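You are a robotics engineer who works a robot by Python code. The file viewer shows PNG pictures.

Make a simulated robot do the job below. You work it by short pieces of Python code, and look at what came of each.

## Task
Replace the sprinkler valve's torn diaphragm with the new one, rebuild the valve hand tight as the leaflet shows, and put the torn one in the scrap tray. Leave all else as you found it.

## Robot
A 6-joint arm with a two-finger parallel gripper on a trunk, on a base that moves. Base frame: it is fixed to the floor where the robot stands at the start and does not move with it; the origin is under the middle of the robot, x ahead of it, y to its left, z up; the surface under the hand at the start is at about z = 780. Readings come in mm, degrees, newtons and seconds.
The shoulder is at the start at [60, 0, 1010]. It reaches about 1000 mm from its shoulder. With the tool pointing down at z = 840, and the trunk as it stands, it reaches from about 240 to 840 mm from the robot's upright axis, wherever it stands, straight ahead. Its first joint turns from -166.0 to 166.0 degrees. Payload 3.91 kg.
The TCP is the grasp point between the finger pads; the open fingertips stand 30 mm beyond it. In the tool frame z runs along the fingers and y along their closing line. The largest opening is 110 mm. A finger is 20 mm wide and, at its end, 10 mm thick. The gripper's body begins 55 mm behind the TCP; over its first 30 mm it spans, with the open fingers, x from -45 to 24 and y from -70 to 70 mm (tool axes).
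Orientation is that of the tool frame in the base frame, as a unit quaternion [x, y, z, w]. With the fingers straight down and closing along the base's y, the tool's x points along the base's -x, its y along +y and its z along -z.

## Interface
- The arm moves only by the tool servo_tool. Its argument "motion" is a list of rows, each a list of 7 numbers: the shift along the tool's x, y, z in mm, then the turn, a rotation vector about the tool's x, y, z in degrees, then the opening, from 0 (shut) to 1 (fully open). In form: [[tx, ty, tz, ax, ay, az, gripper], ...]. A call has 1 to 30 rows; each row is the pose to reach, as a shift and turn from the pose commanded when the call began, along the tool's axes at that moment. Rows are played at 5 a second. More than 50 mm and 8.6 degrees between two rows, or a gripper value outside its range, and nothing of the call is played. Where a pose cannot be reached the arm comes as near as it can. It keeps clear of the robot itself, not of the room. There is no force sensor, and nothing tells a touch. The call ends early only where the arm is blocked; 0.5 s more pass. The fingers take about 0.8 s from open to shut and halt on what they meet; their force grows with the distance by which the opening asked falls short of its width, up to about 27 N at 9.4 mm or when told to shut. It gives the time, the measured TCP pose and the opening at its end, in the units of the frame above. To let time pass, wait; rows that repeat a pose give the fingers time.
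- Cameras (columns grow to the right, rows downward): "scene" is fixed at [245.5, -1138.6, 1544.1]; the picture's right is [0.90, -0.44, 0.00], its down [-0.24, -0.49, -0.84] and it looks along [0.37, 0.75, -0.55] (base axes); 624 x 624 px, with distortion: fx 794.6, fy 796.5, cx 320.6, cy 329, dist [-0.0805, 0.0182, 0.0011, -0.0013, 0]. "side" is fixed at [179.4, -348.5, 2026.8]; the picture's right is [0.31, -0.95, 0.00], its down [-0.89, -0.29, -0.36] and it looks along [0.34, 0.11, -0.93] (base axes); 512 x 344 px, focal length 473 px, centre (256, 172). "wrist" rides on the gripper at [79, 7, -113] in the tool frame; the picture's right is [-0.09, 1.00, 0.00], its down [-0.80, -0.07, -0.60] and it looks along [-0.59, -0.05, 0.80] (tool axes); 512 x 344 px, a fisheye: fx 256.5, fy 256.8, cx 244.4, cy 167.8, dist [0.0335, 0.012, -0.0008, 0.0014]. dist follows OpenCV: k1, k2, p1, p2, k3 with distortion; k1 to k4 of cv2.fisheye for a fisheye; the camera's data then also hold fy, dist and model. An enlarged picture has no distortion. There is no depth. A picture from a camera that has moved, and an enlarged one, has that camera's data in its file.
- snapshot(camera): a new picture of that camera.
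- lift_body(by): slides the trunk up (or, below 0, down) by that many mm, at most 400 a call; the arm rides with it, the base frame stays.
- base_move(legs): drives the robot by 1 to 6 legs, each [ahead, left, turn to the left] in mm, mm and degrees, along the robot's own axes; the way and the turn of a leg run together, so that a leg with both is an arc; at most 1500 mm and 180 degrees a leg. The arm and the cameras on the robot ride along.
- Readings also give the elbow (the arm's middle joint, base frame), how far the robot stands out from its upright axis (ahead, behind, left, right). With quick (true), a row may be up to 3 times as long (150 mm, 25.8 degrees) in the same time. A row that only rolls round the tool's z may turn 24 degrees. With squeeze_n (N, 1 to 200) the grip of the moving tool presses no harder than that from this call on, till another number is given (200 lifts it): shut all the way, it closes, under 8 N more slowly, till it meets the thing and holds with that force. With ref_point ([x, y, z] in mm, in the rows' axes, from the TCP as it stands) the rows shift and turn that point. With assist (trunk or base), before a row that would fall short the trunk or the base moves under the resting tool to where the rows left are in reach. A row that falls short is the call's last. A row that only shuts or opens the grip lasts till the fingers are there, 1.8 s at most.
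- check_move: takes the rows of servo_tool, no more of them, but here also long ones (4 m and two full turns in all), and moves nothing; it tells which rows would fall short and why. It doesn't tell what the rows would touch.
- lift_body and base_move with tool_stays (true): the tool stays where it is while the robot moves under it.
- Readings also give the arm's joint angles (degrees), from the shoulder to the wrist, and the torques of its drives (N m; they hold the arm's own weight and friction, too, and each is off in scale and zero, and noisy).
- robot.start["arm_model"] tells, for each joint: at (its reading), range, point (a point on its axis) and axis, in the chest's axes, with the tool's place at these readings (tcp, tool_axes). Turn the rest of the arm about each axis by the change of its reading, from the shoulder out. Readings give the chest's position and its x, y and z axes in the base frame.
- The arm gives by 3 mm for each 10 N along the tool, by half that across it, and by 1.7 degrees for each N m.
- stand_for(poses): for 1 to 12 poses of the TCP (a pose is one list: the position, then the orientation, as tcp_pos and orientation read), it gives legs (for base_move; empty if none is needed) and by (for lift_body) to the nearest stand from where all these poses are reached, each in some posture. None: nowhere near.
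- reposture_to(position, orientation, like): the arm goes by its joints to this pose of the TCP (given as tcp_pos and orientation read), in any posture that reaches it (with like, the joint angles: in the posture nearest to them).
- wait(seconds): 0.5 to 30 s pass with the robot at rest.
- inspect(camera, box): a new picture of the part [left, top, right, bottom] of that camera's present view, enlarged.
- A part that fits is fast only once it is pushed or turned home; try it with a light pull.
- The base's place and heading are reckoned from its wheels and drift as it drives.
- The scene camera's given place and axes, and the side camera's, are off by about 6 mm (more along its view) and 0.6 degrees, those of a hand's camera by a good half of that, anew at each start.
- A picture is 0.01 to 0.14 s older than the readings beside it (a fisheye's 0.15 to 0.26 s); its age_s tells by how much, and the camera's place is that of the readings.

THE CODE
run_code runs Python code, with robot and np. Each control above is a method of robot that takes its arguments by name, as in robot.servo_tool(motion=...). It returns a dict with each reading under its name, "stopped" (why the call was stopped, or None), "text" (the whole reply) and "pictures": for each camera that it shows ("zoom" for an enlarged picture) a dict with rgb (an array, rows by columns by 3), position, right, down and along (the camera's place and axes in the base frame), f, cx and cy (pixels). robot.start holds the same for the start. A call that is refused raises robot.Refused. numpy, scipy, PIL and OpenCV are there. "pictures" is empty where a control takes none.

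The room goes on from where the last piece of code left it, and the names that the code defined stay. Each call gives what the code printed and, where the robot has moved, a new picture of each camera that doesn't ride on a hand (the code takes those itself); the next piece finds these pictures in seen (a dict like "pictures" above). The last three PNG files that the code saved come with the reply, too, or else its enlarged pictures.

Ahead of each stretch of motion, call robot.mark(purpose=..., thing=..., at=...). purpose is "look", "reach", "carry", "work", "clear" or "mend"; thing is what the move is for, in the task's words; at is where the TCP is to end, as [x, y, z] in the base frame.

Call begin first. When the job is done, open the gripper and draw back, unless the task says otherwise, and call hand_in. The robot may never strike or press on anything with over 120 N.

Request:
begin()

```text
The code runs in /workdir/runs/start0.
time: 0.0
tcp_pos: [595.8, -56.7, 1004.7]
orientation: [0.0, 1.0, -0.001, -0.001]
gripper_width: 109.9
joint angles: [-1.0, 36.4, 0.0, 74.5, 0.0, 69.0, 1.0]
joint torques: [-0.41, -22.11, 0.07, -9.17, -0.75, 0.06, 0.12]
elbow: [273.0, 4.7, 1385.9]
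trunk travel left (down, up): [-425.0, 115.0]
robot x, y, heading: [0.3, 0.5, -0.1]
stands out: [641.0, 280.0, 280.0, 280.0]
chest position: [1.1, 0.4, 1009.6]
chest axes: [[1.0, 0.0, -0.0013], [0.0, 1.0, 0.0001], [0.0013, -0.0001, 1.0]]
at 0 s; pictures: scene, side
```

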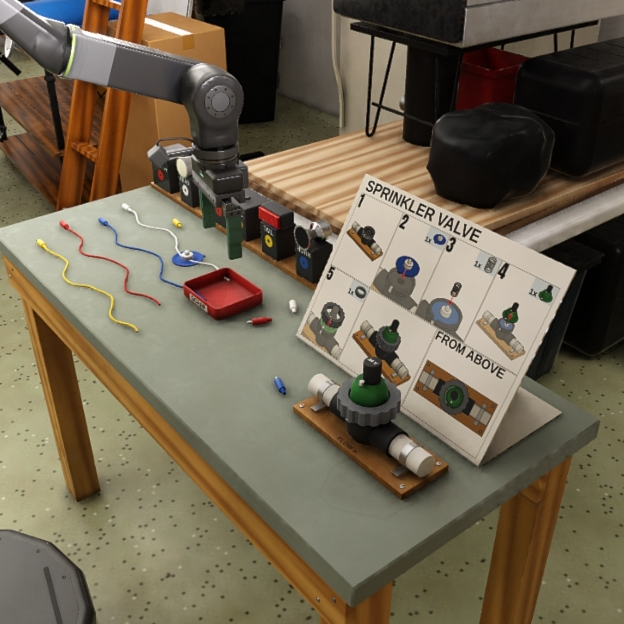

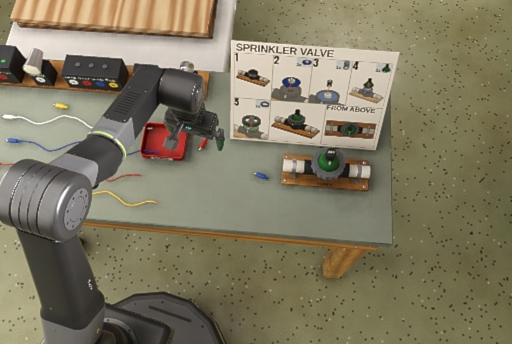

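```python
import pprint
print({k:v for k,v in robot.start.items() if k not in ('pictures',)})
from PIL import Image
def save(p,name,scale=1):
    im=Image.fromarray(p['rgb'])
    if scale!=1: im=im.resize((int(im.width*scale),int(im.height*scale)),Image.LANCZOS)
    im.save(name)
r=robot.inspect(camera='scene',box=[290,165,590,475]); print(r['text']); save(r['pictures']['zoom'],'a.png')
r=robot.inspect(camera='scene',box=[280,340,460,510]); save(r['pictures']['zoom'],'b.png')
r=robot.inspect(camera='scene',box=[150,210,310,350]); save(r['pictures']['zoom'],'c.png')
print({k:v for k,v in r['pictures']['zoom'].items() if k!='rgb'}, r['pictures']['zoom']['rgb'].shape)
```

```text
{'stopped': None, 'text': 'time: 0.0\ntcp_pos: [595.8, -56.7, 1004.7]\norientation: [0.0, 1.0, -0.001, -0.001]\ngripper_width: 109.9\njoint angles: [-1.0, 36.4, 0.0, 74.5, 0.0, 69.0, 1.0]\njoint torques: [-0.41, -22.11, 0.07, -9.17, -0.75, 0.06, 0.12]\nelbow: [273.0, 4.7, 1385.9]\ntrunk travel left (down, up): [-425.0, 115.0]\nrobot x, y, heading: [0.3, 0.5, -0.1]\nstands out: [641.0, 280.0, 280.0, 280.0]\nchest position: [1.1, 0.4, 1009.6]\nchest axes: [[1.0, 0.0, -0.0013], [0.0, 1.0, 0.0001], [0.0013, -0.0001, 1.0]]', 'time': 0.0, 'tcp_pos': [595.8, -56.7, 1004.7], 'orientation': [0.0, 1.0, -0.001, -0.001], 'gripper_width': 109.9, 'joint angles': [-1.0, 36.4, 0.0, 74.5, 0.0, 69.0, 1.0], 'joint torques': [-0.41, -22.11, 0.07, -9.17, -0.75, 0.06, 0.12], 'elbow': [273.0, 4.7, 1385.9], 'trunk travel left (down, up)': [-425.0, 115.0], 'robot x, y, heading': [0.3, 0.5, -0.1], 'stands out': [641.0, 280.0, 280.0, 280.0], 'chest position': [1.1, 0.4, 1009.6], 'chest axes': [[1.0, 0.0, -0.0013], [0.0, 1.0, 0.0001], [0.0013, -0.0001, 1.0]], 'arm_model': {'at': [-1.04, 36.44, 0.0, 74.52, 0.0, 69.02, 1.03],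 'range': [[-164.0, 164.0], [-84.0, 118.0], [0.0, 0.0], [2.0, 152.0], [-164.0, 164.0], [-115.0, 115.0], [-172.0, 172.0]], 'point': [[58.9, 0.1, -179.8], [58.7, 0.1, 0.2], [135.2, 1.5, 104.1], [273.4, 4.0, 376.1], [363.1, 5.6, 288.3], [593.0, -55.3, 201.0], [593.1, -55.3, 131.0]], 'axis': [[0.0013, -0.0001, -1.0], [-0.0181, 0.9998, -0.0001], [0.0, 0.0, 0.0], [-0.0181, 0.9998, -0.0001], [0.9341, 0.0169, -0.3565], [-0.0181, 0.9998, -0.0001], [0.0016, -0.0001, -1.0]], 'slides': [False, False, False, False, False, False, False], 'tcp': [593.3, -55.3, -4.0], 'tool_axes': [[-1.0, -0.0002, -0.0016], [-0.0002, 1.0, -0.0001], [0.0016, -0.0001, -1.0]]}}
1.99 times; it has an f, cx and cy of its own
{'position': array([  245.5, -1138.6,  1544.1]), 'right': array([ 0.8995, -0.4369,  0.    ]), 'down': array([-0.2387, -0.4914, -0.8376]), 'along': array([ 0.366 ,  0.7534, -0.5463]), 'f': 3083.2, 'cx': 665.1, 'cy': 502.8, 'age_s': 0.05} (624, 624, 3)
at 0 s; pictures: a.png, b.png, c.png
```

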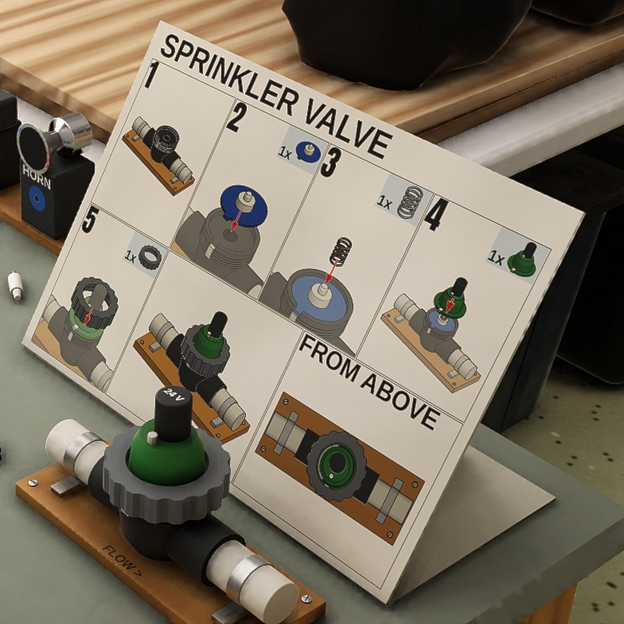

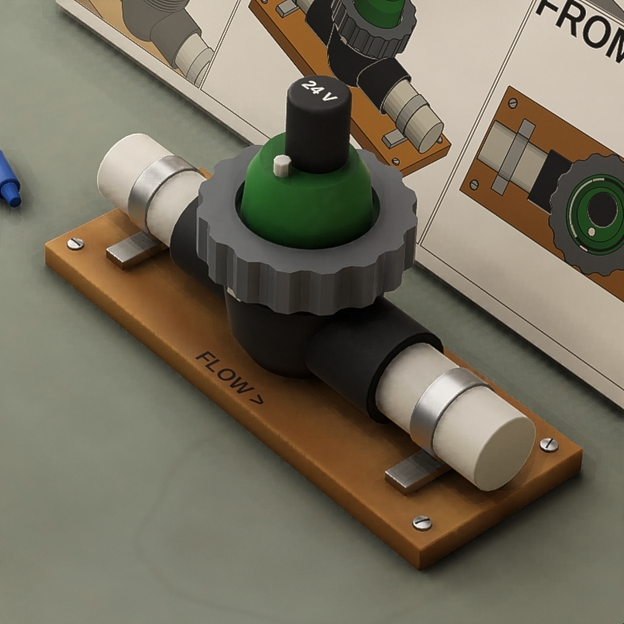

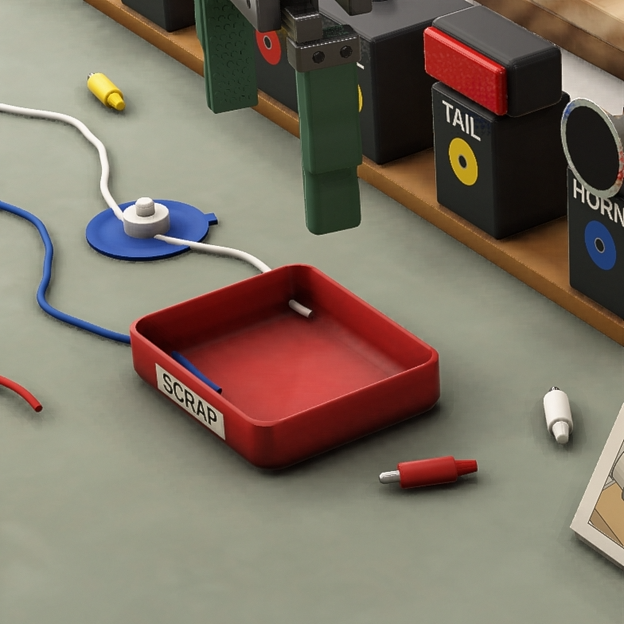

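```python
def zoom(cam,box,name):
    r=robot.inspect(camera=cam,box=box); p=r['pictures']['zoom']; save(p,name); return p
zoom('scene',[335,185,439,289],'a.png')
zoom('scene',[365,210,469,314],'b.png')
zoom('scene',[405,235,509,339],'c.png')
```

```text
at 0 s; pictures: a.png, b.png, c.png
```

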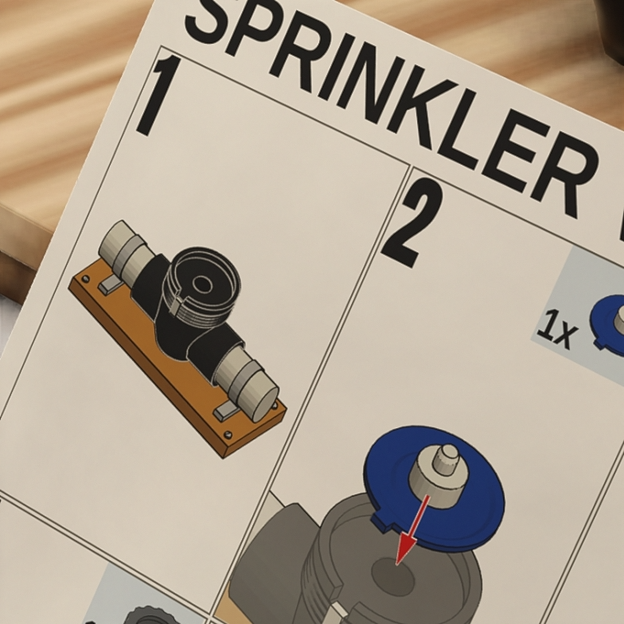

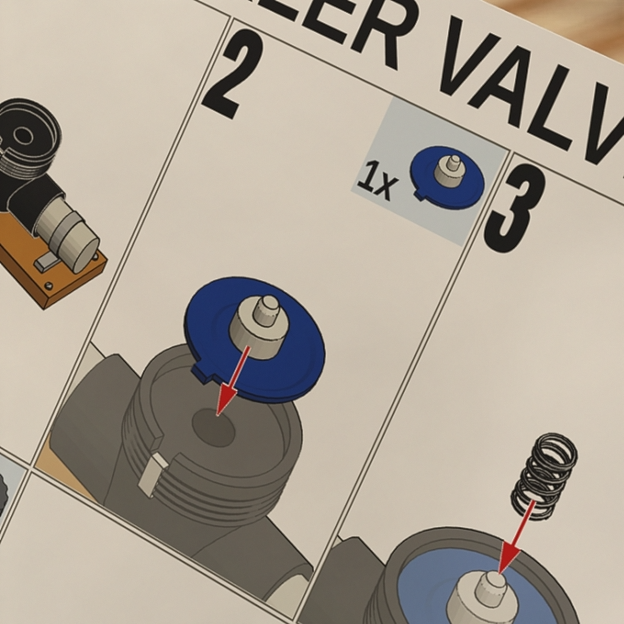

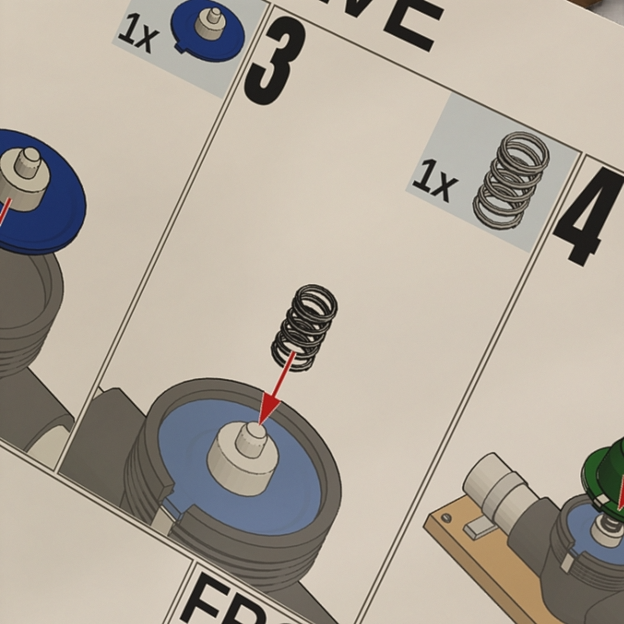

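```python
zoom('scene',[465,260,569,364],'a.png')
zoom('scene',[295,265,399,369],'b.png')
zoom('scene',[405,340,509,444],'c.png')
```

```text
at 0 s; pictures: a.png, b.png, c.png
```

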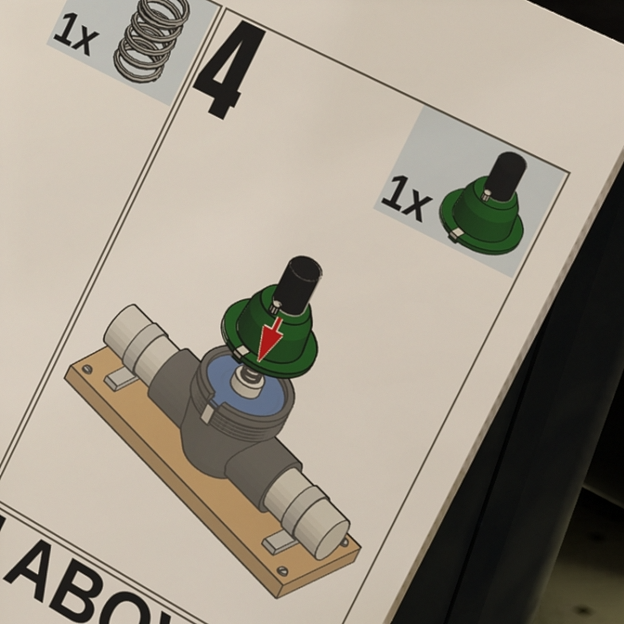

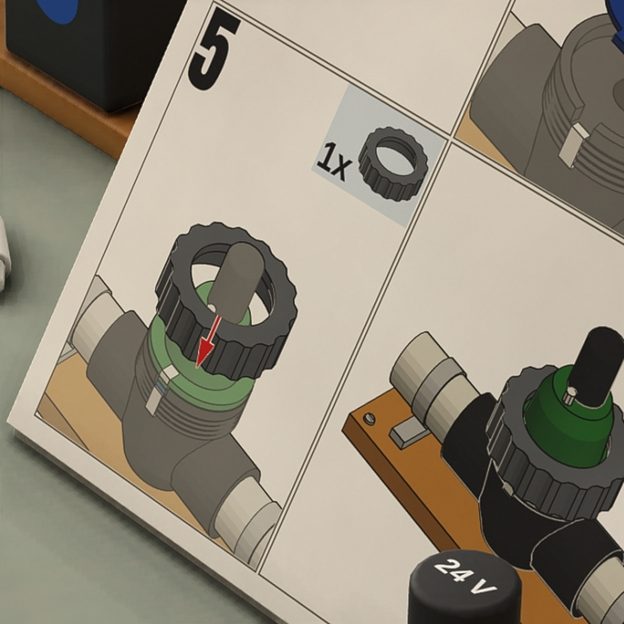

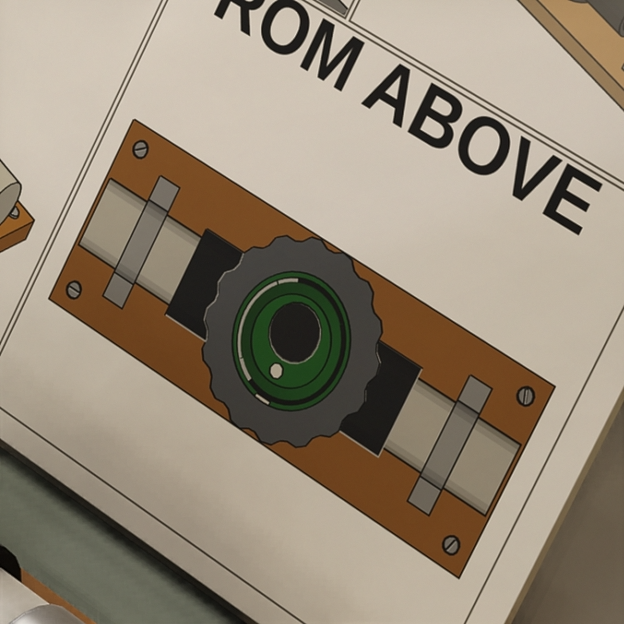

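```python
zoom('side',[220,35,410,163],'a.png')
zoom('side',[275,130,375,198],'b.png')
r=robot.snapshot(camera='wrist'); p=r['pictures']['wrist']; save(p,'c.png',2)
print({k:v for k,v in p.items() if k!='rgb'})
```

```text
{'position': array([ 517.3,  -48.6, 1118.3]), 'right': array([8.690e-02, 9.962e-01, 3.000e-04]), 'down': array([ 0.8017, -0.0702,  0.5936]), 'along': array([ 0.5914, -0.0515, -0.8047]), 'f': 256.5, 'cx': 244.4, 'cy': 167.8, 'fy': 256.8, 'dist': array([ 0.0335,  0.012 , -0.0008,  0.0014]), 'model': 'fisheye', 'age_s': 0.227}
at 0 s; pictures: a.png, b.png, c.png
```

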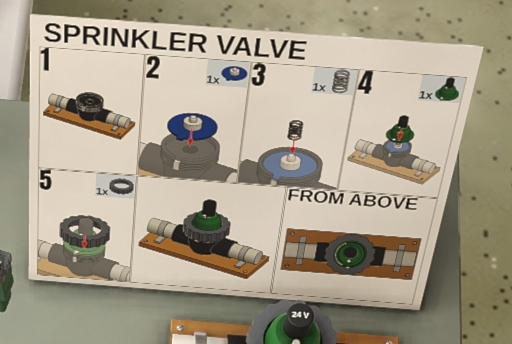

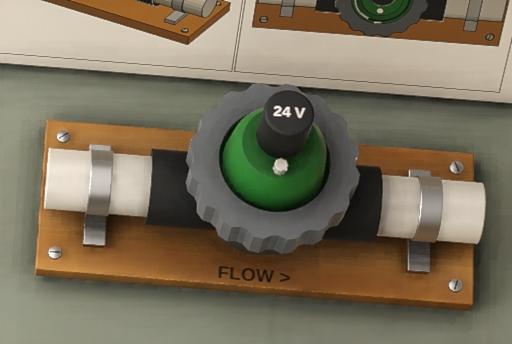

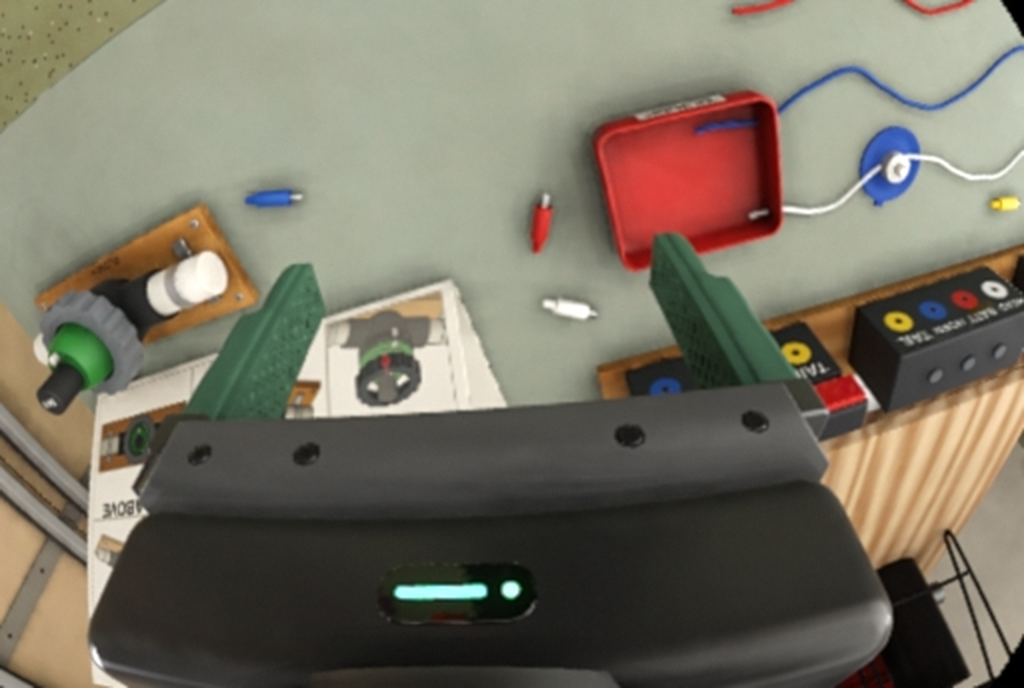

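```python
import cv2
from scipy.spatial.transform import Rotation as Rot
from scipy.optimize import least_squares
def camR(p): 
    M=np.array([p['right'],p['down'],p['along']],float)
    U,S,Vt=np.linalg.svd(M); return U@Vt
def ray(p,uv):
    uv=np.array(uv,float).reshape(-1,1,2)
    K=np.array([[p['f'],0,p['cx']],[0,p.get('fy',p['f']),p['cy']],[0,0,1]],float)
    if p.get('dist') is not None and p.get('model')=='fisheye':
        n=cv2.fisheye.undistortPoints(uv,K,np.array(p['dist'],float))
    elif p.get('dist') is not None:
        n=cv2.undistortPoints(uv,K,np.array(p['dist'],float))
    else:
        n=(uv-[p['cx'],p['cy']])/[p['f'],p.get('fy',p['f'])]
    n=n.reshape(-1,2); d=np.c_[n,np.ones(len(n))]@camR(p)
    d/=np.linalg.norm(d,axis=1)[:,None]
    return np.array(p['position'],float),d
def onz(p,uv,z):
    o,d=ray(p,uv); t=(z-o[2])/d[:,2]; r=o+d*t[:,None]
    return r[0] if len(r)==1 else r
def proj(p,P):
    P=np.array(P,float).reshape(-1,3); c=(P-np.array(p['position']))@camR(p).T
    K=np.array([[p['f'],0,p['cx']],[0,p.get('fy',p['f']),p['cy']],[0,0,1]],float)
    if p.get('dist') is not None and p.get('model')=='fisheye':
        u,_=cv2.fisheye.projectPoints(c.reshape(-1,1,3),np.zeros(3),np.zeros(3),K,np.array(p['dist'],float)); return u.reshape(-1,2)
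    if p.get('dist') is not None:
        u,_=cv2.projectPoints(c,np.zeros(3),np.zeros(3),K,np.array(p['dist'],float)); return u.reshape(-1,2)
    return c[:,:2]/c[:,2:]*[p['f'],p.get('fy',p['f'])]+[p['cx'],p['cy']]
def tri(*obs):
    A=np.zeros((3,3));b=np.zeros(3);L=[]
    for p,uv in obs:
        o,d=ray(p,uv); d=d[0]; M=np.eye(3)-np.outer(d,d); A+=M; b+=M@o; L.append((o,M))
    X=np.linalg.solve(A,b); return X.round(1),[round(float(np.linalg.norm(M@(X-o))),1) for o,M in L]
np.set_printoptions(suppress=True,precision=2,linewidth=160)
W0=p
sV=zoom('scene',[280,340,460,510],'a.png')
dV=zoom('side',[275,130,375,198],'b.png')
print({k:v for k,v in dV.items() if k!='rgb'})
print('screw near left',tri((sV,(75,243)),(dV,(55,253))))
print('screw near right',tri((sV,(422,522)),(dV,(455,285))))
print('screw far right',tri((sV,(549,444)),(dV,(457,167))))
print('solenoid top',tri((sV,(319,91)),(dV,(289,112))))
print('bleed top',tri((sV,(282,160)),(dV,(281,164))))
print('board corner NL top',tri((sV,(46,245)),(dV,(36,270))))
print('board corner NR top',tri((sV,(420,548)),(dV,(473,305))))
wV=zoom('wrist',[0,90,140,220],'c.png')
print({k:v for k,v in wV.items() if k!='rgb'},wV['rgb'].shape)
```

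```text
{'position': array([ 179.4, -348.5, 2026.8]), 'right': array([ 0.31, -0.95,  0.  ]), 'down': array([-0.89, -0.29, -0.36]), 'along': array([ 0.34,  0.11, -0.93]), 'f': 2390.6, 'cx': -93.1, 'cy': 212.5, 'age_s': 0.063}
screw near left (array([ 631.3, -283.4,  796.5]), [1.9, 1.9])
screw near right (array([ 681.4, -495.6,  795.5]), [3.0, 3.0])
screw far right (array([ 749.3, -480.1,  795.5]), [3.1, 3.1])
solenoid top (array([ 694.8, -379.5,  919.9]), [2.3, 2.3])
bleed top (array([ 677. , -383.8,  894.9]), [2.5, 2.5])
board corner NL top (array([ 620. , -276.3,  794. ]), [1.3, 1.3])
board corner NR top (array([ 673.2, -507.6,  795.9]), [2.9, 2.9])
{'position': array([ 517.3,  -48.6, 1118.3]), 'right': array([0.09, 1.  , 0.  ]), 'down': array([ 0.8 , -0.07,  0.59]), 'along': array([ 0.59, -0.05, -0.8 ]), 'f': 549.1, 'cx': 747.3, 'cy': 296.6, 'age_s': 0.227} (512, 512, 3)
at 0 s; pictures: a.png, b.png, c.png
```

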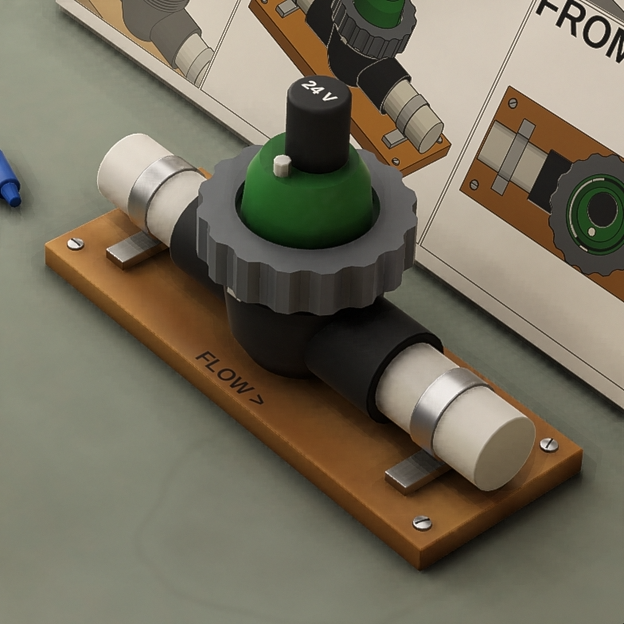

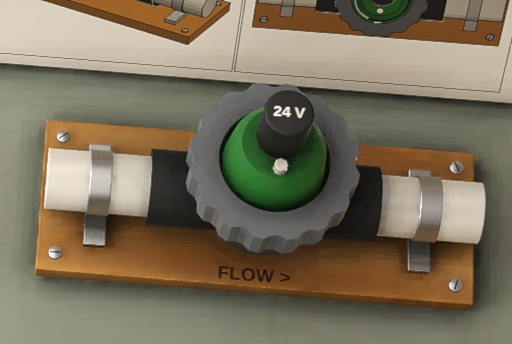

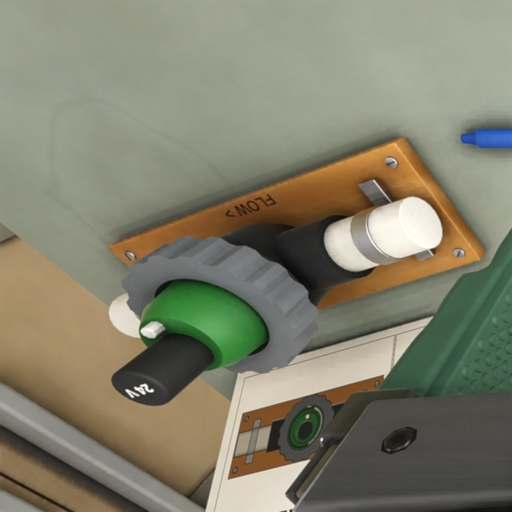

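```python
sD=zoom('scene',[160,230,220,290],'a.png')
sF=zoom('scene',[170,160,274,264],'b.png')
wD=zoom('wrist',[405,45,485,125],'c.png')
for q in (sD,sF,wD): print({k:v for k,v in q.items() if k in('f','cx','cy')},q['rgb'].shape)
```

```text
{'f': 8194.1, 'cx': 1662.7, 'cy': 1024.5} (624, 624, 3)
{'f': 4727.6, 'cx': 901.2, 'cy': 1010.1} (624, 624, 3)
{'f': 742.9, 'cx': -532.5, 'cy': 592.7} (512, 512, 3)
at 0 s; pictures: a.png, b.png, c.png
```

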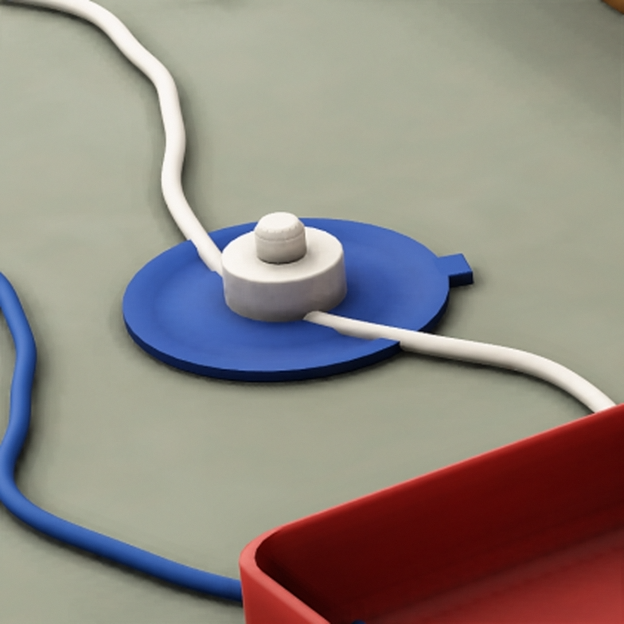

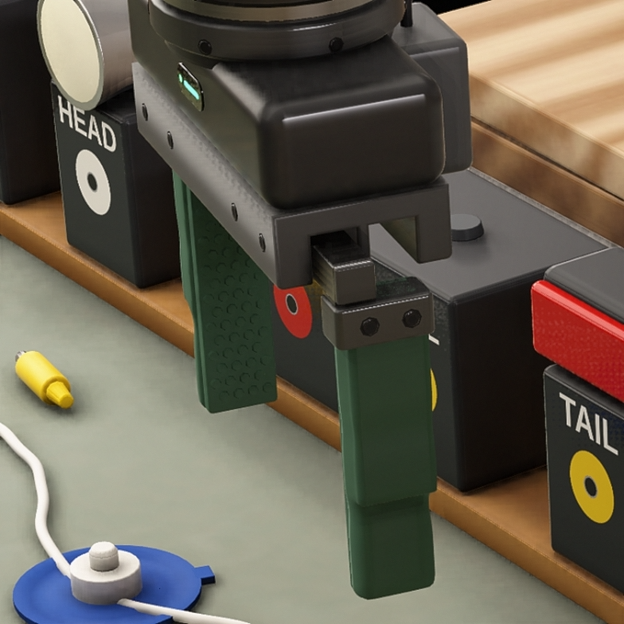

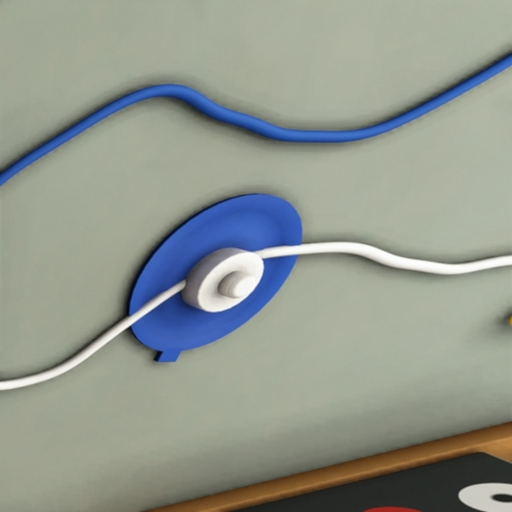

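```python
sR=zoom('scene',[318,345,422,449],'a.png')
dR=zoom('side',[286,135,372,193],'b.png')
save(dR,'b.png',2)
wF=zoom('wrist',[100,80,380,230],'c.png'); save(wF,'c.png',2)
for q in (sR,dR,wF): print({k:v for k,v in q.items() if k in('f','cx','cy')},q['rgb'].shape)
```

```text
{'f': 4751.1, 'cx': 15.4, 'cy': -94.8} (624, 624, 3)
{'f': 2802.8, 'cx': -177.0, 'cy': 219.4} (344, 512, 3)
{'f': 410.5, 'cx': 265.5, 'cy': 280.5} (512, 512, 3)
at 0 s; pictures: a.png, b.png, c.png
```

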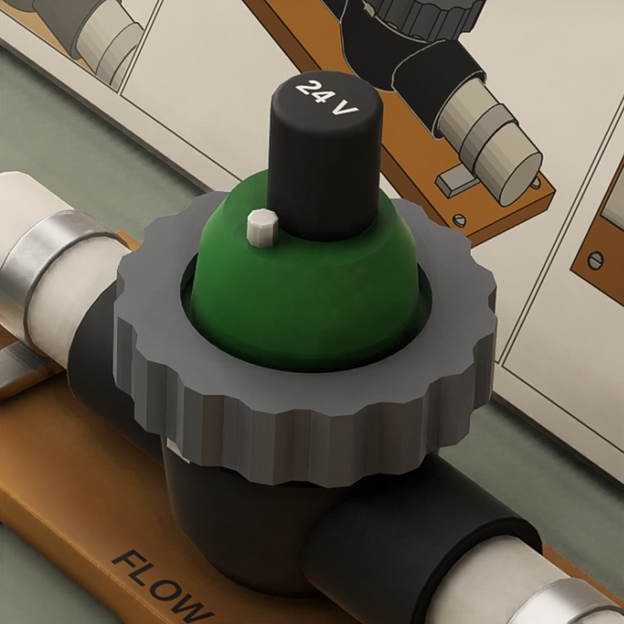

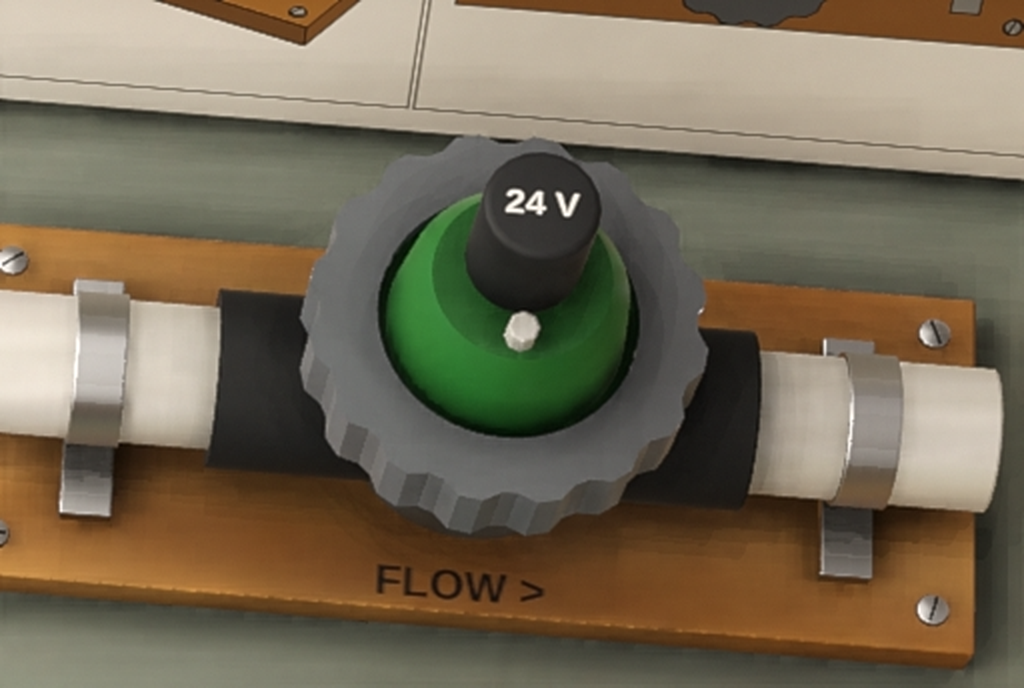

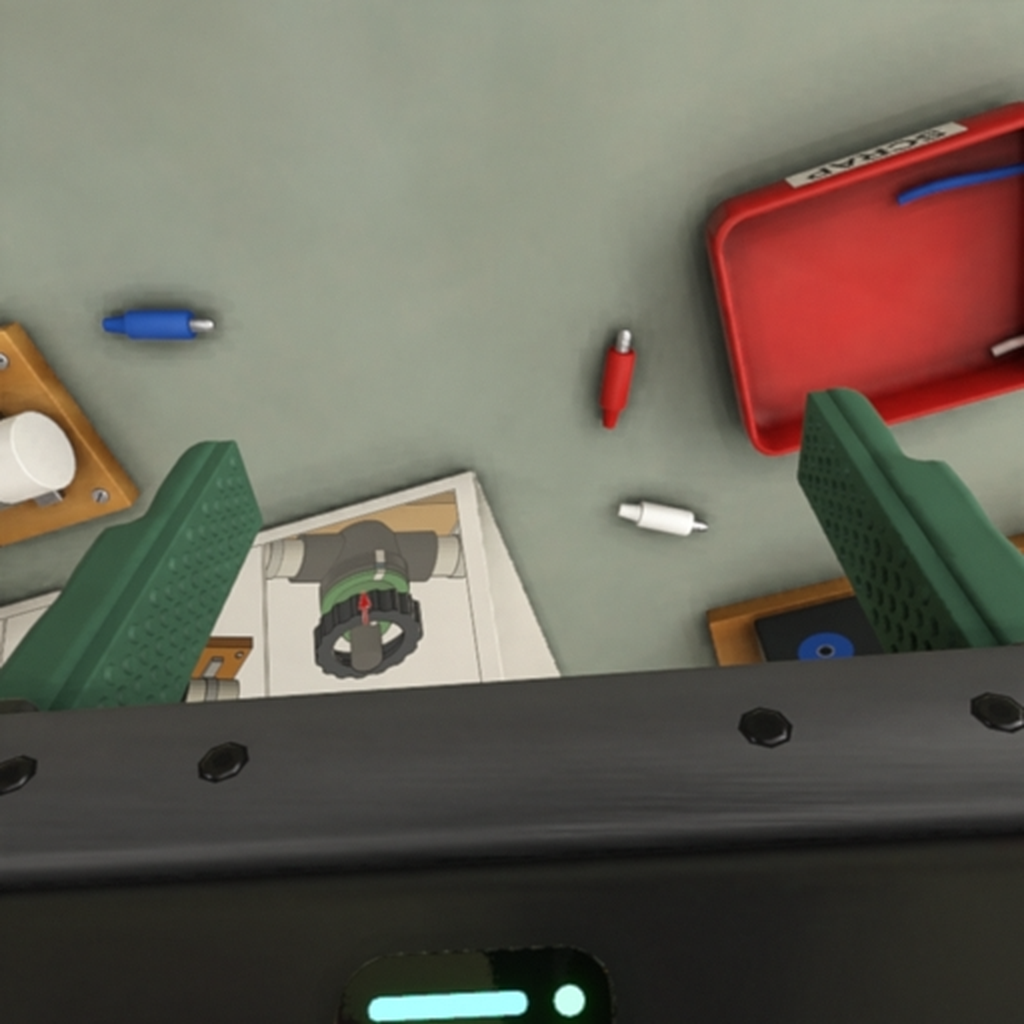

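```python
st=robot.start
def Tof(r): return np.array(r['tcp_pos'],float),Rot.from_quat(r['orientation']).as_matrix()
t0,R0=Tof(st)
for x in (10,-10):
  for y in (-55,55):
    P=t0+R0@np.array([x,y,30.]); print(x,y,'wrist2x',proj(wF,P)*2,'scene',proj(sF,P))
for x in (10,-10):
    P=t0+R0@np.array([x,-65,30.]); print('outer',x,proj(sF,P))
print('cam in tool',R0.T@(W0['position']-t0), camR(W0)@R0)
print('stud top',tri((sD,(280,222)),(wD,(240,287))))
print('tab',tri((sD,(468,263)),(wD,(165,361))))
print('sol top',tri((sV,(319,91)),(wV,(140,388))), tri((dV,(289,112)),(wV,(140,388))))
print('screw NL',tri((sV,(75,243)),(wV,(391,162))), tri((dV,(55,253)),(wV,(391,162))))
print('screw FL', tri((dV,(64,135)),(wV,(459,253))))
print('screw NR', tri((sV,(422,522)),(wV,(130,256))),tri((dV,(455,285)),(wV,(130,256))))
S0=robot.snapshot(camera='scene')['pictures']['scene']; D0=robot.snapshot(camera='side')['pictures']['side']
print('leaf TL',tri((S0,(367,175)),(D0,(232,41))))
print('leaf TR',tri((S0,(576,269)),(D0,(400,52))))
print('leaf BR',tri((S0,(479,465)),(D0,(376,150))))
print('leaf BL',tri((S0,(297,334)),(D0,(230,139))))
print('table corners',onz(S0,[(353,588),(599,421),(0,229)],780))
print('tray',onz(S0,[(184,291),(227,268),(263,291),(217,308)],805))
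print('plugs',onz(S0,[(280,385),(260,321),(293,306)],785))
```

```text
10 -55 wrist2x [[236.98 427.57]] scene [[343.58 583.99]]
10 55 wrist2x [[811.85 380.9 ]] scene [[203.55 414.27]]
-10 -55 wrist2x [[265.72 513.67]] scene [[416.86 568.14]]
-10 55 wrist2x [[800.35 473.19]] scene [[272.94 400.39]]
outer 10 [[357.27 600.59]]
outer -10 [[430.93 584.54]]
cam in tool [  78.73    7.87 -113.46] [[-0.09  1.   -0.  ]
 [-0.8  -0.07 -0.6 ]
 [-0.59 -0.05  0.8 ]]
stud top (array([622.8, 253.4, 805.7]), [0.5, 0.5])
tab (array([659.5, 254.1, 787.7]), [0.9, 0.9])
sol top (array([ 694.2, -377.7,  918.3]), [0.8, 0.8]) (array([ 697.3, -380.2,  917.5]), [1.0, 1.0])
screw NL (array([ 631.7, -280.5,  793.9]), [1.0, 1.0]) (array([ 634.6, -283.3,  790.8]), [0.7, 0.7])
screw FL (array([ 703.6, -267.5,  790.5]), [0.8, 0.8])
screw NR (array([ 681.4, -493.6,  793.4]), [1.9, 1.9]) (array([ 684.9, -496.6,  792.4]), [0.8, 0.8])
leaf TL (array([ 854.4,  -61.4, 1042.1]), [0.3, 0.3])
leaf TR (array([ 949.4, -465.8, 1044.9]), [2.7, 2.7])
leaf BR (array([ 801.9, -501.8,  789. ]), [2.8, 2.8])
leaf BL (array([706.7, -95. , 789.9]), [0.6, 0.6])
table corners [[ 547.94 -603.86  780.  ]
 [1025.11 -496.62  780.  ]
 [ 295.52  590.4   780.  ]]
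tray [[570.29 105.61 805.  ]
 [672.05 153.39 805.  ]
 [701.15  41.7  805.  ]
 [604.9   22.43 805.  ]]
plugs [[ 625.83 -208.94  785.  ]
 [ 668.54  -21.32  785.  ]
 [ 742.19   -0.51  785.  ]]
at 0 s; pictures: none, as the robot has not moved
```

```python
RD=np.diag([-1.,1.,-1.])
def Ry(psi): return Rot.from_euler('z',psi,degrees=True).as_matrix()@RD
def yaw_of(R,near=0):
    M=R@RD; a=np.degrees(np.arctan2(M[1,0]-M[0,1],M[0,0]+M[1,1])); return a+360*np.round((near-a)/360)
class C: pass
C.p=t0.copy(); C.R=R0.copy(); C.psi=yaw_of(R0); C.g=1.0; C.last=st
LOG=[]
def rows_for(poses):
    rows=[]
    for p_,psi,g in poses:
        d=C.R.T@(np.array(p_,float)-C.p); rv=Rot.from_matrix(C.R.T@Ry(psi)).as_rotvec(degrees=True)
        rows.append([float(x) for x in (*d,*rv,np.clip(g,0,1))])
    return rows
def show(r):
    t,R=Tof(r); tilt=(R[:,2]*57.3)[:2]
    print('t',r['time'],'tcp',t,'err',(t-C.p).round(1),'yaw %.1f (cmd %.1f)'%(yaw_of(R,C.psi),C.psi),'tilt',tilt,'w',r['gripper_width'],'stopped',r['stopped'])
    print('   q',r['joint angles'],'tau',r['joint torques'])
def play(poses,**kw):
    for i in range(0,len(poses),30):
        ch=poses[i:i+30]
        r=robot.servo_tool(motion=rows_for(ch),**kw)
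        C.p=np.array(ch[-1][0],float); C.psi=ch[-1][1]; C.R=Ry(C.psi); C.g=ch[-1][2]; C.last=r
        LOG.append((C.p.copy(),C.psi,C.g,r['tcp_pos'],r['orientation'],r['gripper_width'],r['joint torques']))
        show(r)
        if r['stopped']: print(r['text']); break
    return r
def check(poses):
    r=robot.check_move(motion=rows_for(poses)); print(r['text'])
def seg(a,b,n,ease=True):
    out=[]
    for i in range(1,n+1):
        s=i/n
        if ease: s=0.5*s+0.5*(3*s*s-2*s**3)
        out.append((np.array(a[0],float)*(1-s)+np.array(b[0],float)*s,a[1]*(1-s)+b[1]*s,a[2]*(1-s)+b[2]*s))
    return out
def cur(): return (C.p.copy(),C.psi,C.g)
V=np.array([692.,-381.])
check([((*V,965),-95,1),((*V,965),-190,1),((*V,876),-190,1),((*V,876),-80,1),((*V,876),30,1),((*V,876),140,1),((*V,980),140,1)])
check([((*V,965),-95,1),((*V,965),-200,1)])
check([((*V,965),95,1),((*V,965),148,1)])
check([((623,253,815),0,1),((623,253,815),-100,1)])
# ring dims
for z in (860,864,868,872):
    a=onz(sR,[(181,290),(432,296),(305,372)],z); b=onz(dR,np.array([(378,305),(637,320),(510,437)])/2,z)
    print(z,'scene inner',a.round(1).tolist(),'side',b.round(1).tolist())
```

```text
would fall short: row 2, 3, 4 (row 2: joint 6 at its end (1 is at the shoulder); short by 1.0 mm and 23.0 degrees; another posture of the arm reaches the last pose; with assist the robot looks for a place from which the rows are in reach)
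would fall short: row 2 (row 2: joint 6 at its end (1 is at the shoulder); short by 1.0 mm and 14.0 degrees; the last pose is in reach with the trunk moved by -100.0 mm; with assist the robot looks for a place from which the rows are in reach)
every row is in reach
every row is in reach
860 scene inner [[666.6, -360.7, 860.0], [718.3, -388.4, 860.0], [677.9, -400.2, 860.0]] side [[689.6, -353.1, 860.0], [704.4, -409.4, 860.0], [668.1, -389.6, 860.0]]
864 scene inner [[664.1, -365.2, 864.0], [715.6, -392.7, 864.0], [675.4, -404.5, 864.0]] side [[687.8, -353.1, 864.0], [702.6, -409.2, 864.0], [666.4, -389.5, 864.0]]
868 scene inner [[661.6, -369.8, 868.0], [712.8, -397.1, 868.0], [672.9, -408.8, 868.0]] side [[686.1, -353.0, 868.0], [700.8, -408.9, 868.0], [664.8, -389.4, 868.0]]
872 scene inner [[659.2, -374.3, 872.0], [710.0, -401.5, 872.0], [670.4, -413.1, 872.0]] side [[684.3, -353.0, 872.0], [699.0, -408.7, 872.0], [663.1, -389.2, 872.0]]
at 0 s; pictures: scene, side
```

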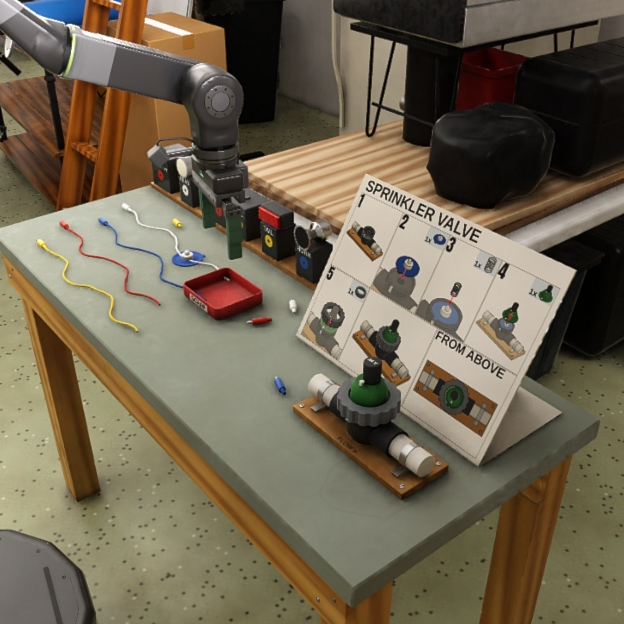

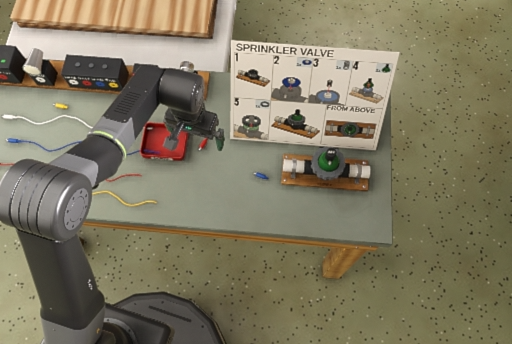

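```python
def rows_for(poses):
    rows=[]
    for p_,psi,g in poses:
        d=C.R.T@(np.array(p_,float)-C.p)
        rv=Rot.from_matrix(C.R.T@Ry(psi)).as_rotvec(degrees=True)
        want=-(psi-C.psi)
        if abs(want)>150: rv=np.array([0,0,want])
        rows.append([float(x) for x in (*d,*rv,np.clip(g,0,1))])
    return rows
check([((*V,965),-95,1),((*V,965),-190,1),((*V,876),-190,1),((*V,876),-80,1),((*V,876),30,1),((*V,876),140,1),((*V,980),140,1)])
check([((*V,965),-95,1),((*V,965),-200,1)])
# lobes of the ring from the scene enlargement (top edge corners)
pts=[(115,301),(133,326),(133,345),(149,361),(165,364),(189,391),(207,395),(229,396),(249,408),(268,409),(304,407),(330,415),(352,414),(383,401),(409,403),(428,397),(443,380),(472,372),(480,362),(478,345),(496,324),(497,312),(485,295),(492,274),(487,264),(464,231),(452,225),(412,202),(400,198),(225,190),(208,192),(163,215),(153,221),(124,254),(119,264)]
Pz=onz(sR,pts,864)
def fitc(P):
    A=np.c_[2*P[:,0],2*P[:,1],np.ones(len(P))]; s=np.linalg.lstsq(A,(P[:,:2]**2).sum(1),rcond=None)[0]; return s[:2],np.sqrt(s[2]+s[0]**2+s[1]**2)
c,r_=fitc(Pz); print(c,r_)
for q,u in zip(Pz,pts): d=q[:2]-c; print(u,'%.1f %.1f'%(np.degrees(np.arctan2(d[1],d[0])),np.hypot(*d)))
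```

```text
every row is in reach
every row is in reach
[ 689.92 -378.95] 44.398439640984854
(115, 301) 158.0 44.8
(133, 326) 171.1 42.6
(133, 345) 179.6 45.3
(149, 361) -171.7 45.1
(165, 364) -167.8 42.8
(189, 391) -154.1 46.1
(207, 395) -149.0 44.9
(229, 396) -143.1 42.7
(249, 408) -135.7 44.9
(268, 409) -130.3 44.0
(304, 407) -119.7 42.0
(330, 415) -112.1 44.8
(352, 414) -105.8 45.1
(383, 401) -95.0 42.6
(409, 403) -88.5 45.6
(428, 397) -82.3 46.0
(443, 380) -73.6 43.6
(472, 372) -65.0 46.5
(480, 362) -59.8 46.1
(478, 345) -52.9 43.0
(496, 324) -41.1 44.7
(497, 312) -35.3 44.3
(485, 295) -27.0 41.5
(492, 274) -16.6 44.4
(487, 264) -11.5 44.3
(464, 231) 5.9 45.3
(452, 225) 10.3 44.4
(412, 202) 26.7 44.5
(400, 198) 30.8 44.2
(225, 190) 87.7 43.8
(208, 192) 92.9 44.9
(163, 215) 111.4 44.5
(153, 221) 115.7 44.8
(124, 254) 134.7 44.8
(119, 264) 139.9 44.9
at 0 s; pictures: scene, side
```

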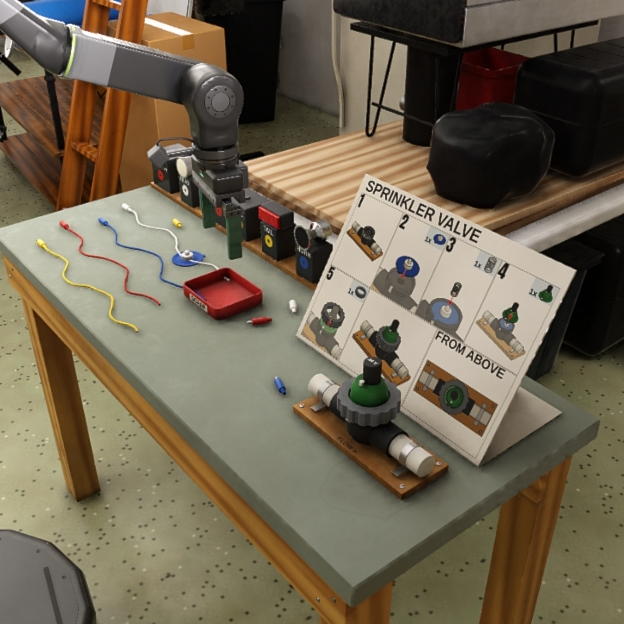

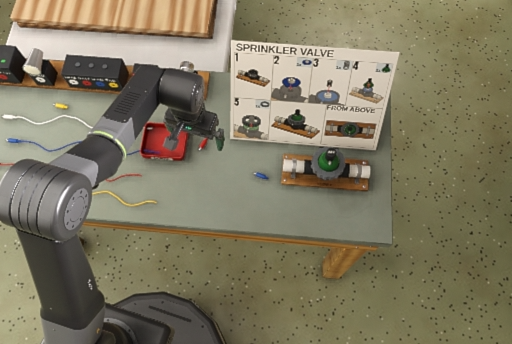

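```python
robot.mark(purpose='reach',thing='valve ring',at=[692,-381,876])
r=play(seg(cur(),((674,-325,982),-112,1),17))
def wsnap(name=None,scale=2):
    r=robot.snapshot(camera='wrist'); p=r['pictures']['wrist']; p['T']=Tof(C.last)
    if name: save(p,name,scale)
    return p
W1=wsnap('a.png')
uv=proj(W1,[(*V,850)])[0]; print(uv)
w1z=zoom('wrist',[int(uv[0]-110),max(0,int(uv[1]-150)),int(uv[0]+110),int(uv[1]+70)],'b.png'); save(w1z,'b.png',2); w1z['T']=W1['T']
s1F=zoom('scene',[270,240,400,370],'c.png')
```

```text
t 4.5 tcp [ 673.2 -324.   981.4] err [-0.8  1.  -0.6] yaw -112.0 (cmd -112.0) tilt [-0.16  0.44] w 109.9 stopped None
   q [22.4, 58.0, 0.0, 38.8, 0.3, 83.4, 89.6] tau [-0.34, -30.2, 0.2, -9.92, -0.83, -0.01, 0.09]
[284.53 124.39]
at 5 s; pictures: scene, side, a.png, b.png, c.png
```

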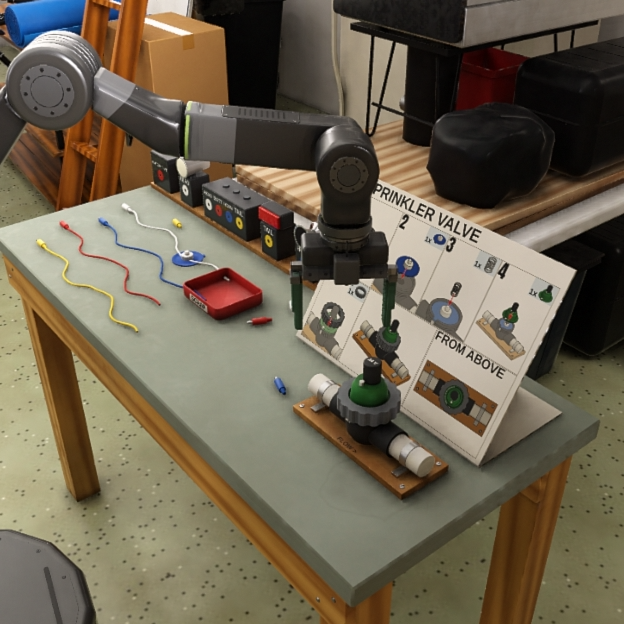

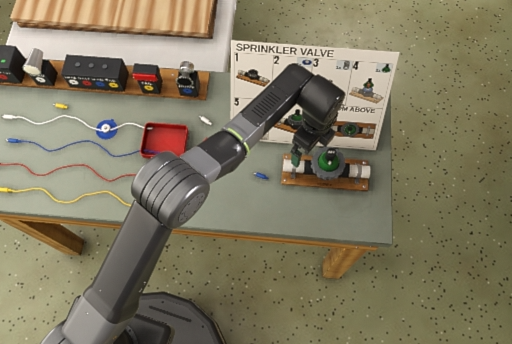

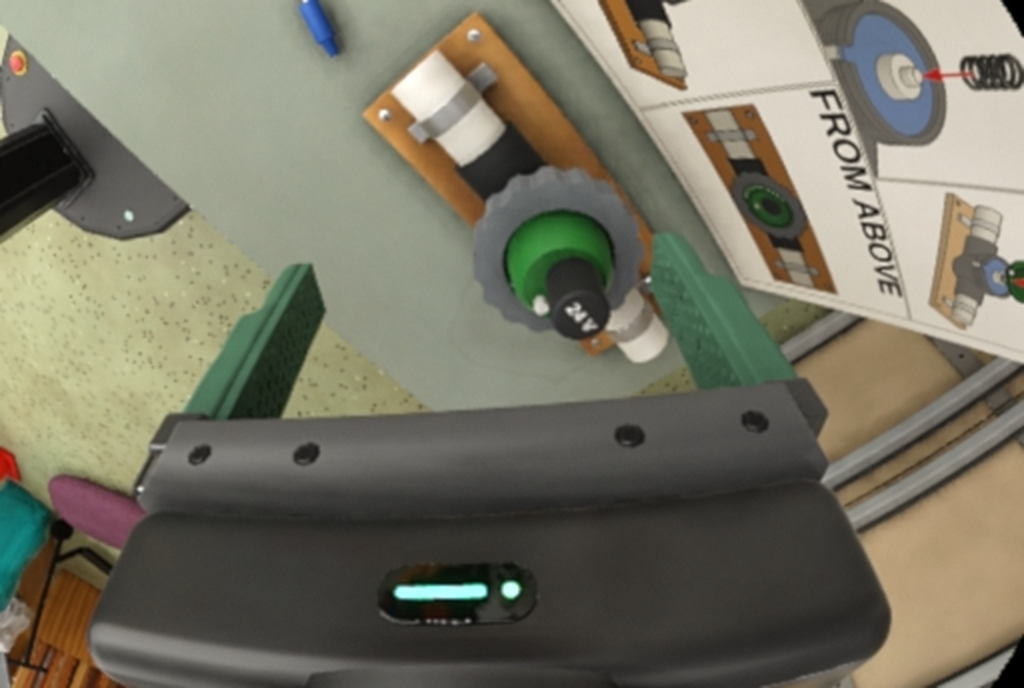

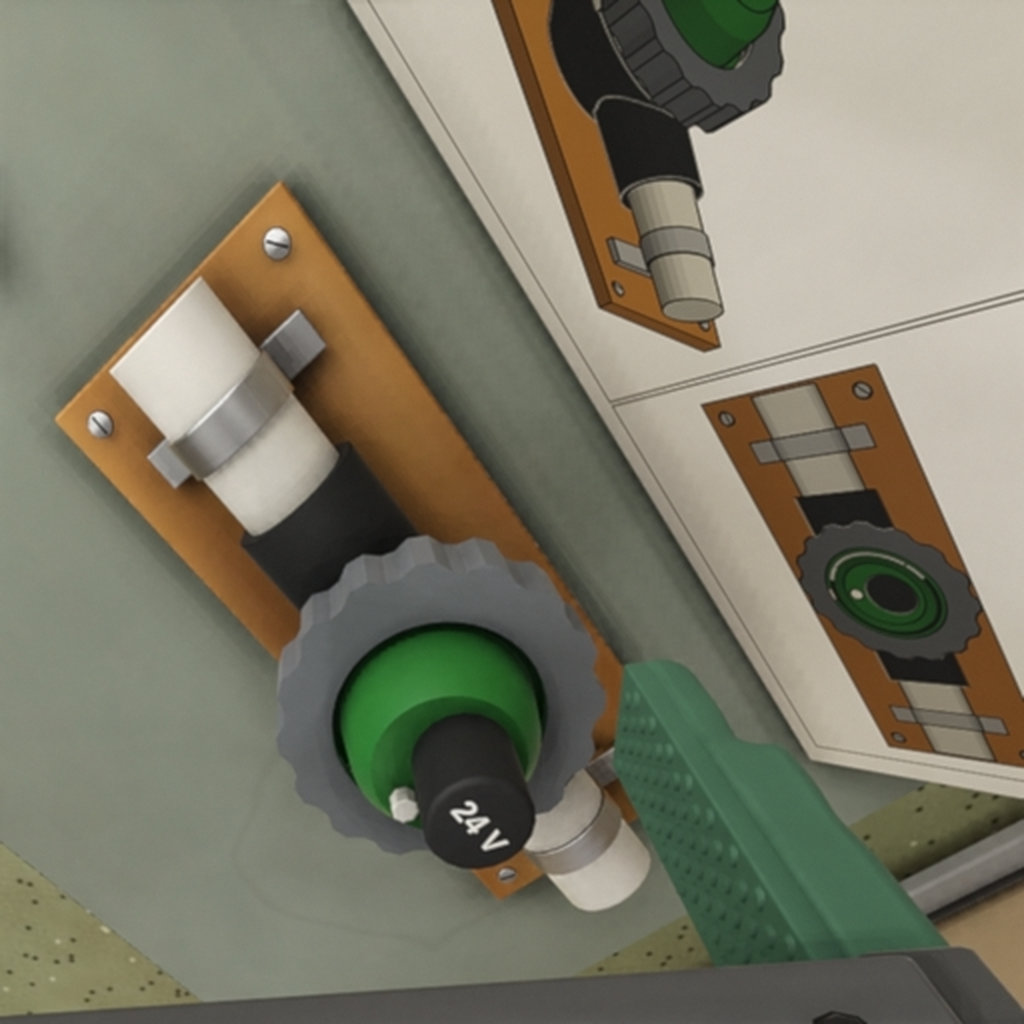

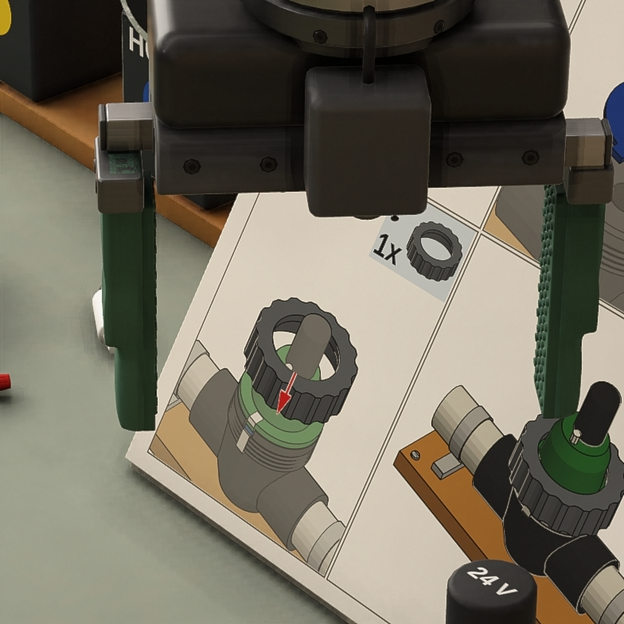

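```python
r=play(seg(cur(),((692.5,-381,958),-187,1),11))
W2=wsnap('a.png')
uv=proj(W2,[(*V,850)])[0]; print(uv)
w2z=zoom('wrist',[int(uv[0]-150),max(0,int(uv[1]-130)),int(uv[0]+150),int(uv[1]+70)],'b.png'); save(w2z,'b.png',2); w2z['T']=W2['T']
s2F=zoom('scene',[305,290,435,420],'c.png')
```

```text
t 7.2 tcp [ 690.5 -380.6  956.8] err [-2.   0.4 -1.2] yaw -186.9 (cmd -187.0) tilt [0.24 0.22] w 109.9 stopped None
   q [26.1, 66.3, 0.0, 26.0, 0.3, 87.5, 160.7] tau [-1.02, -32.4, -0.09, -10.13, -0.89, 0.08, 0.09]
[246.08  92.45]
at 7 s; pictures: scene, side, a.png, b.png, c.png
```

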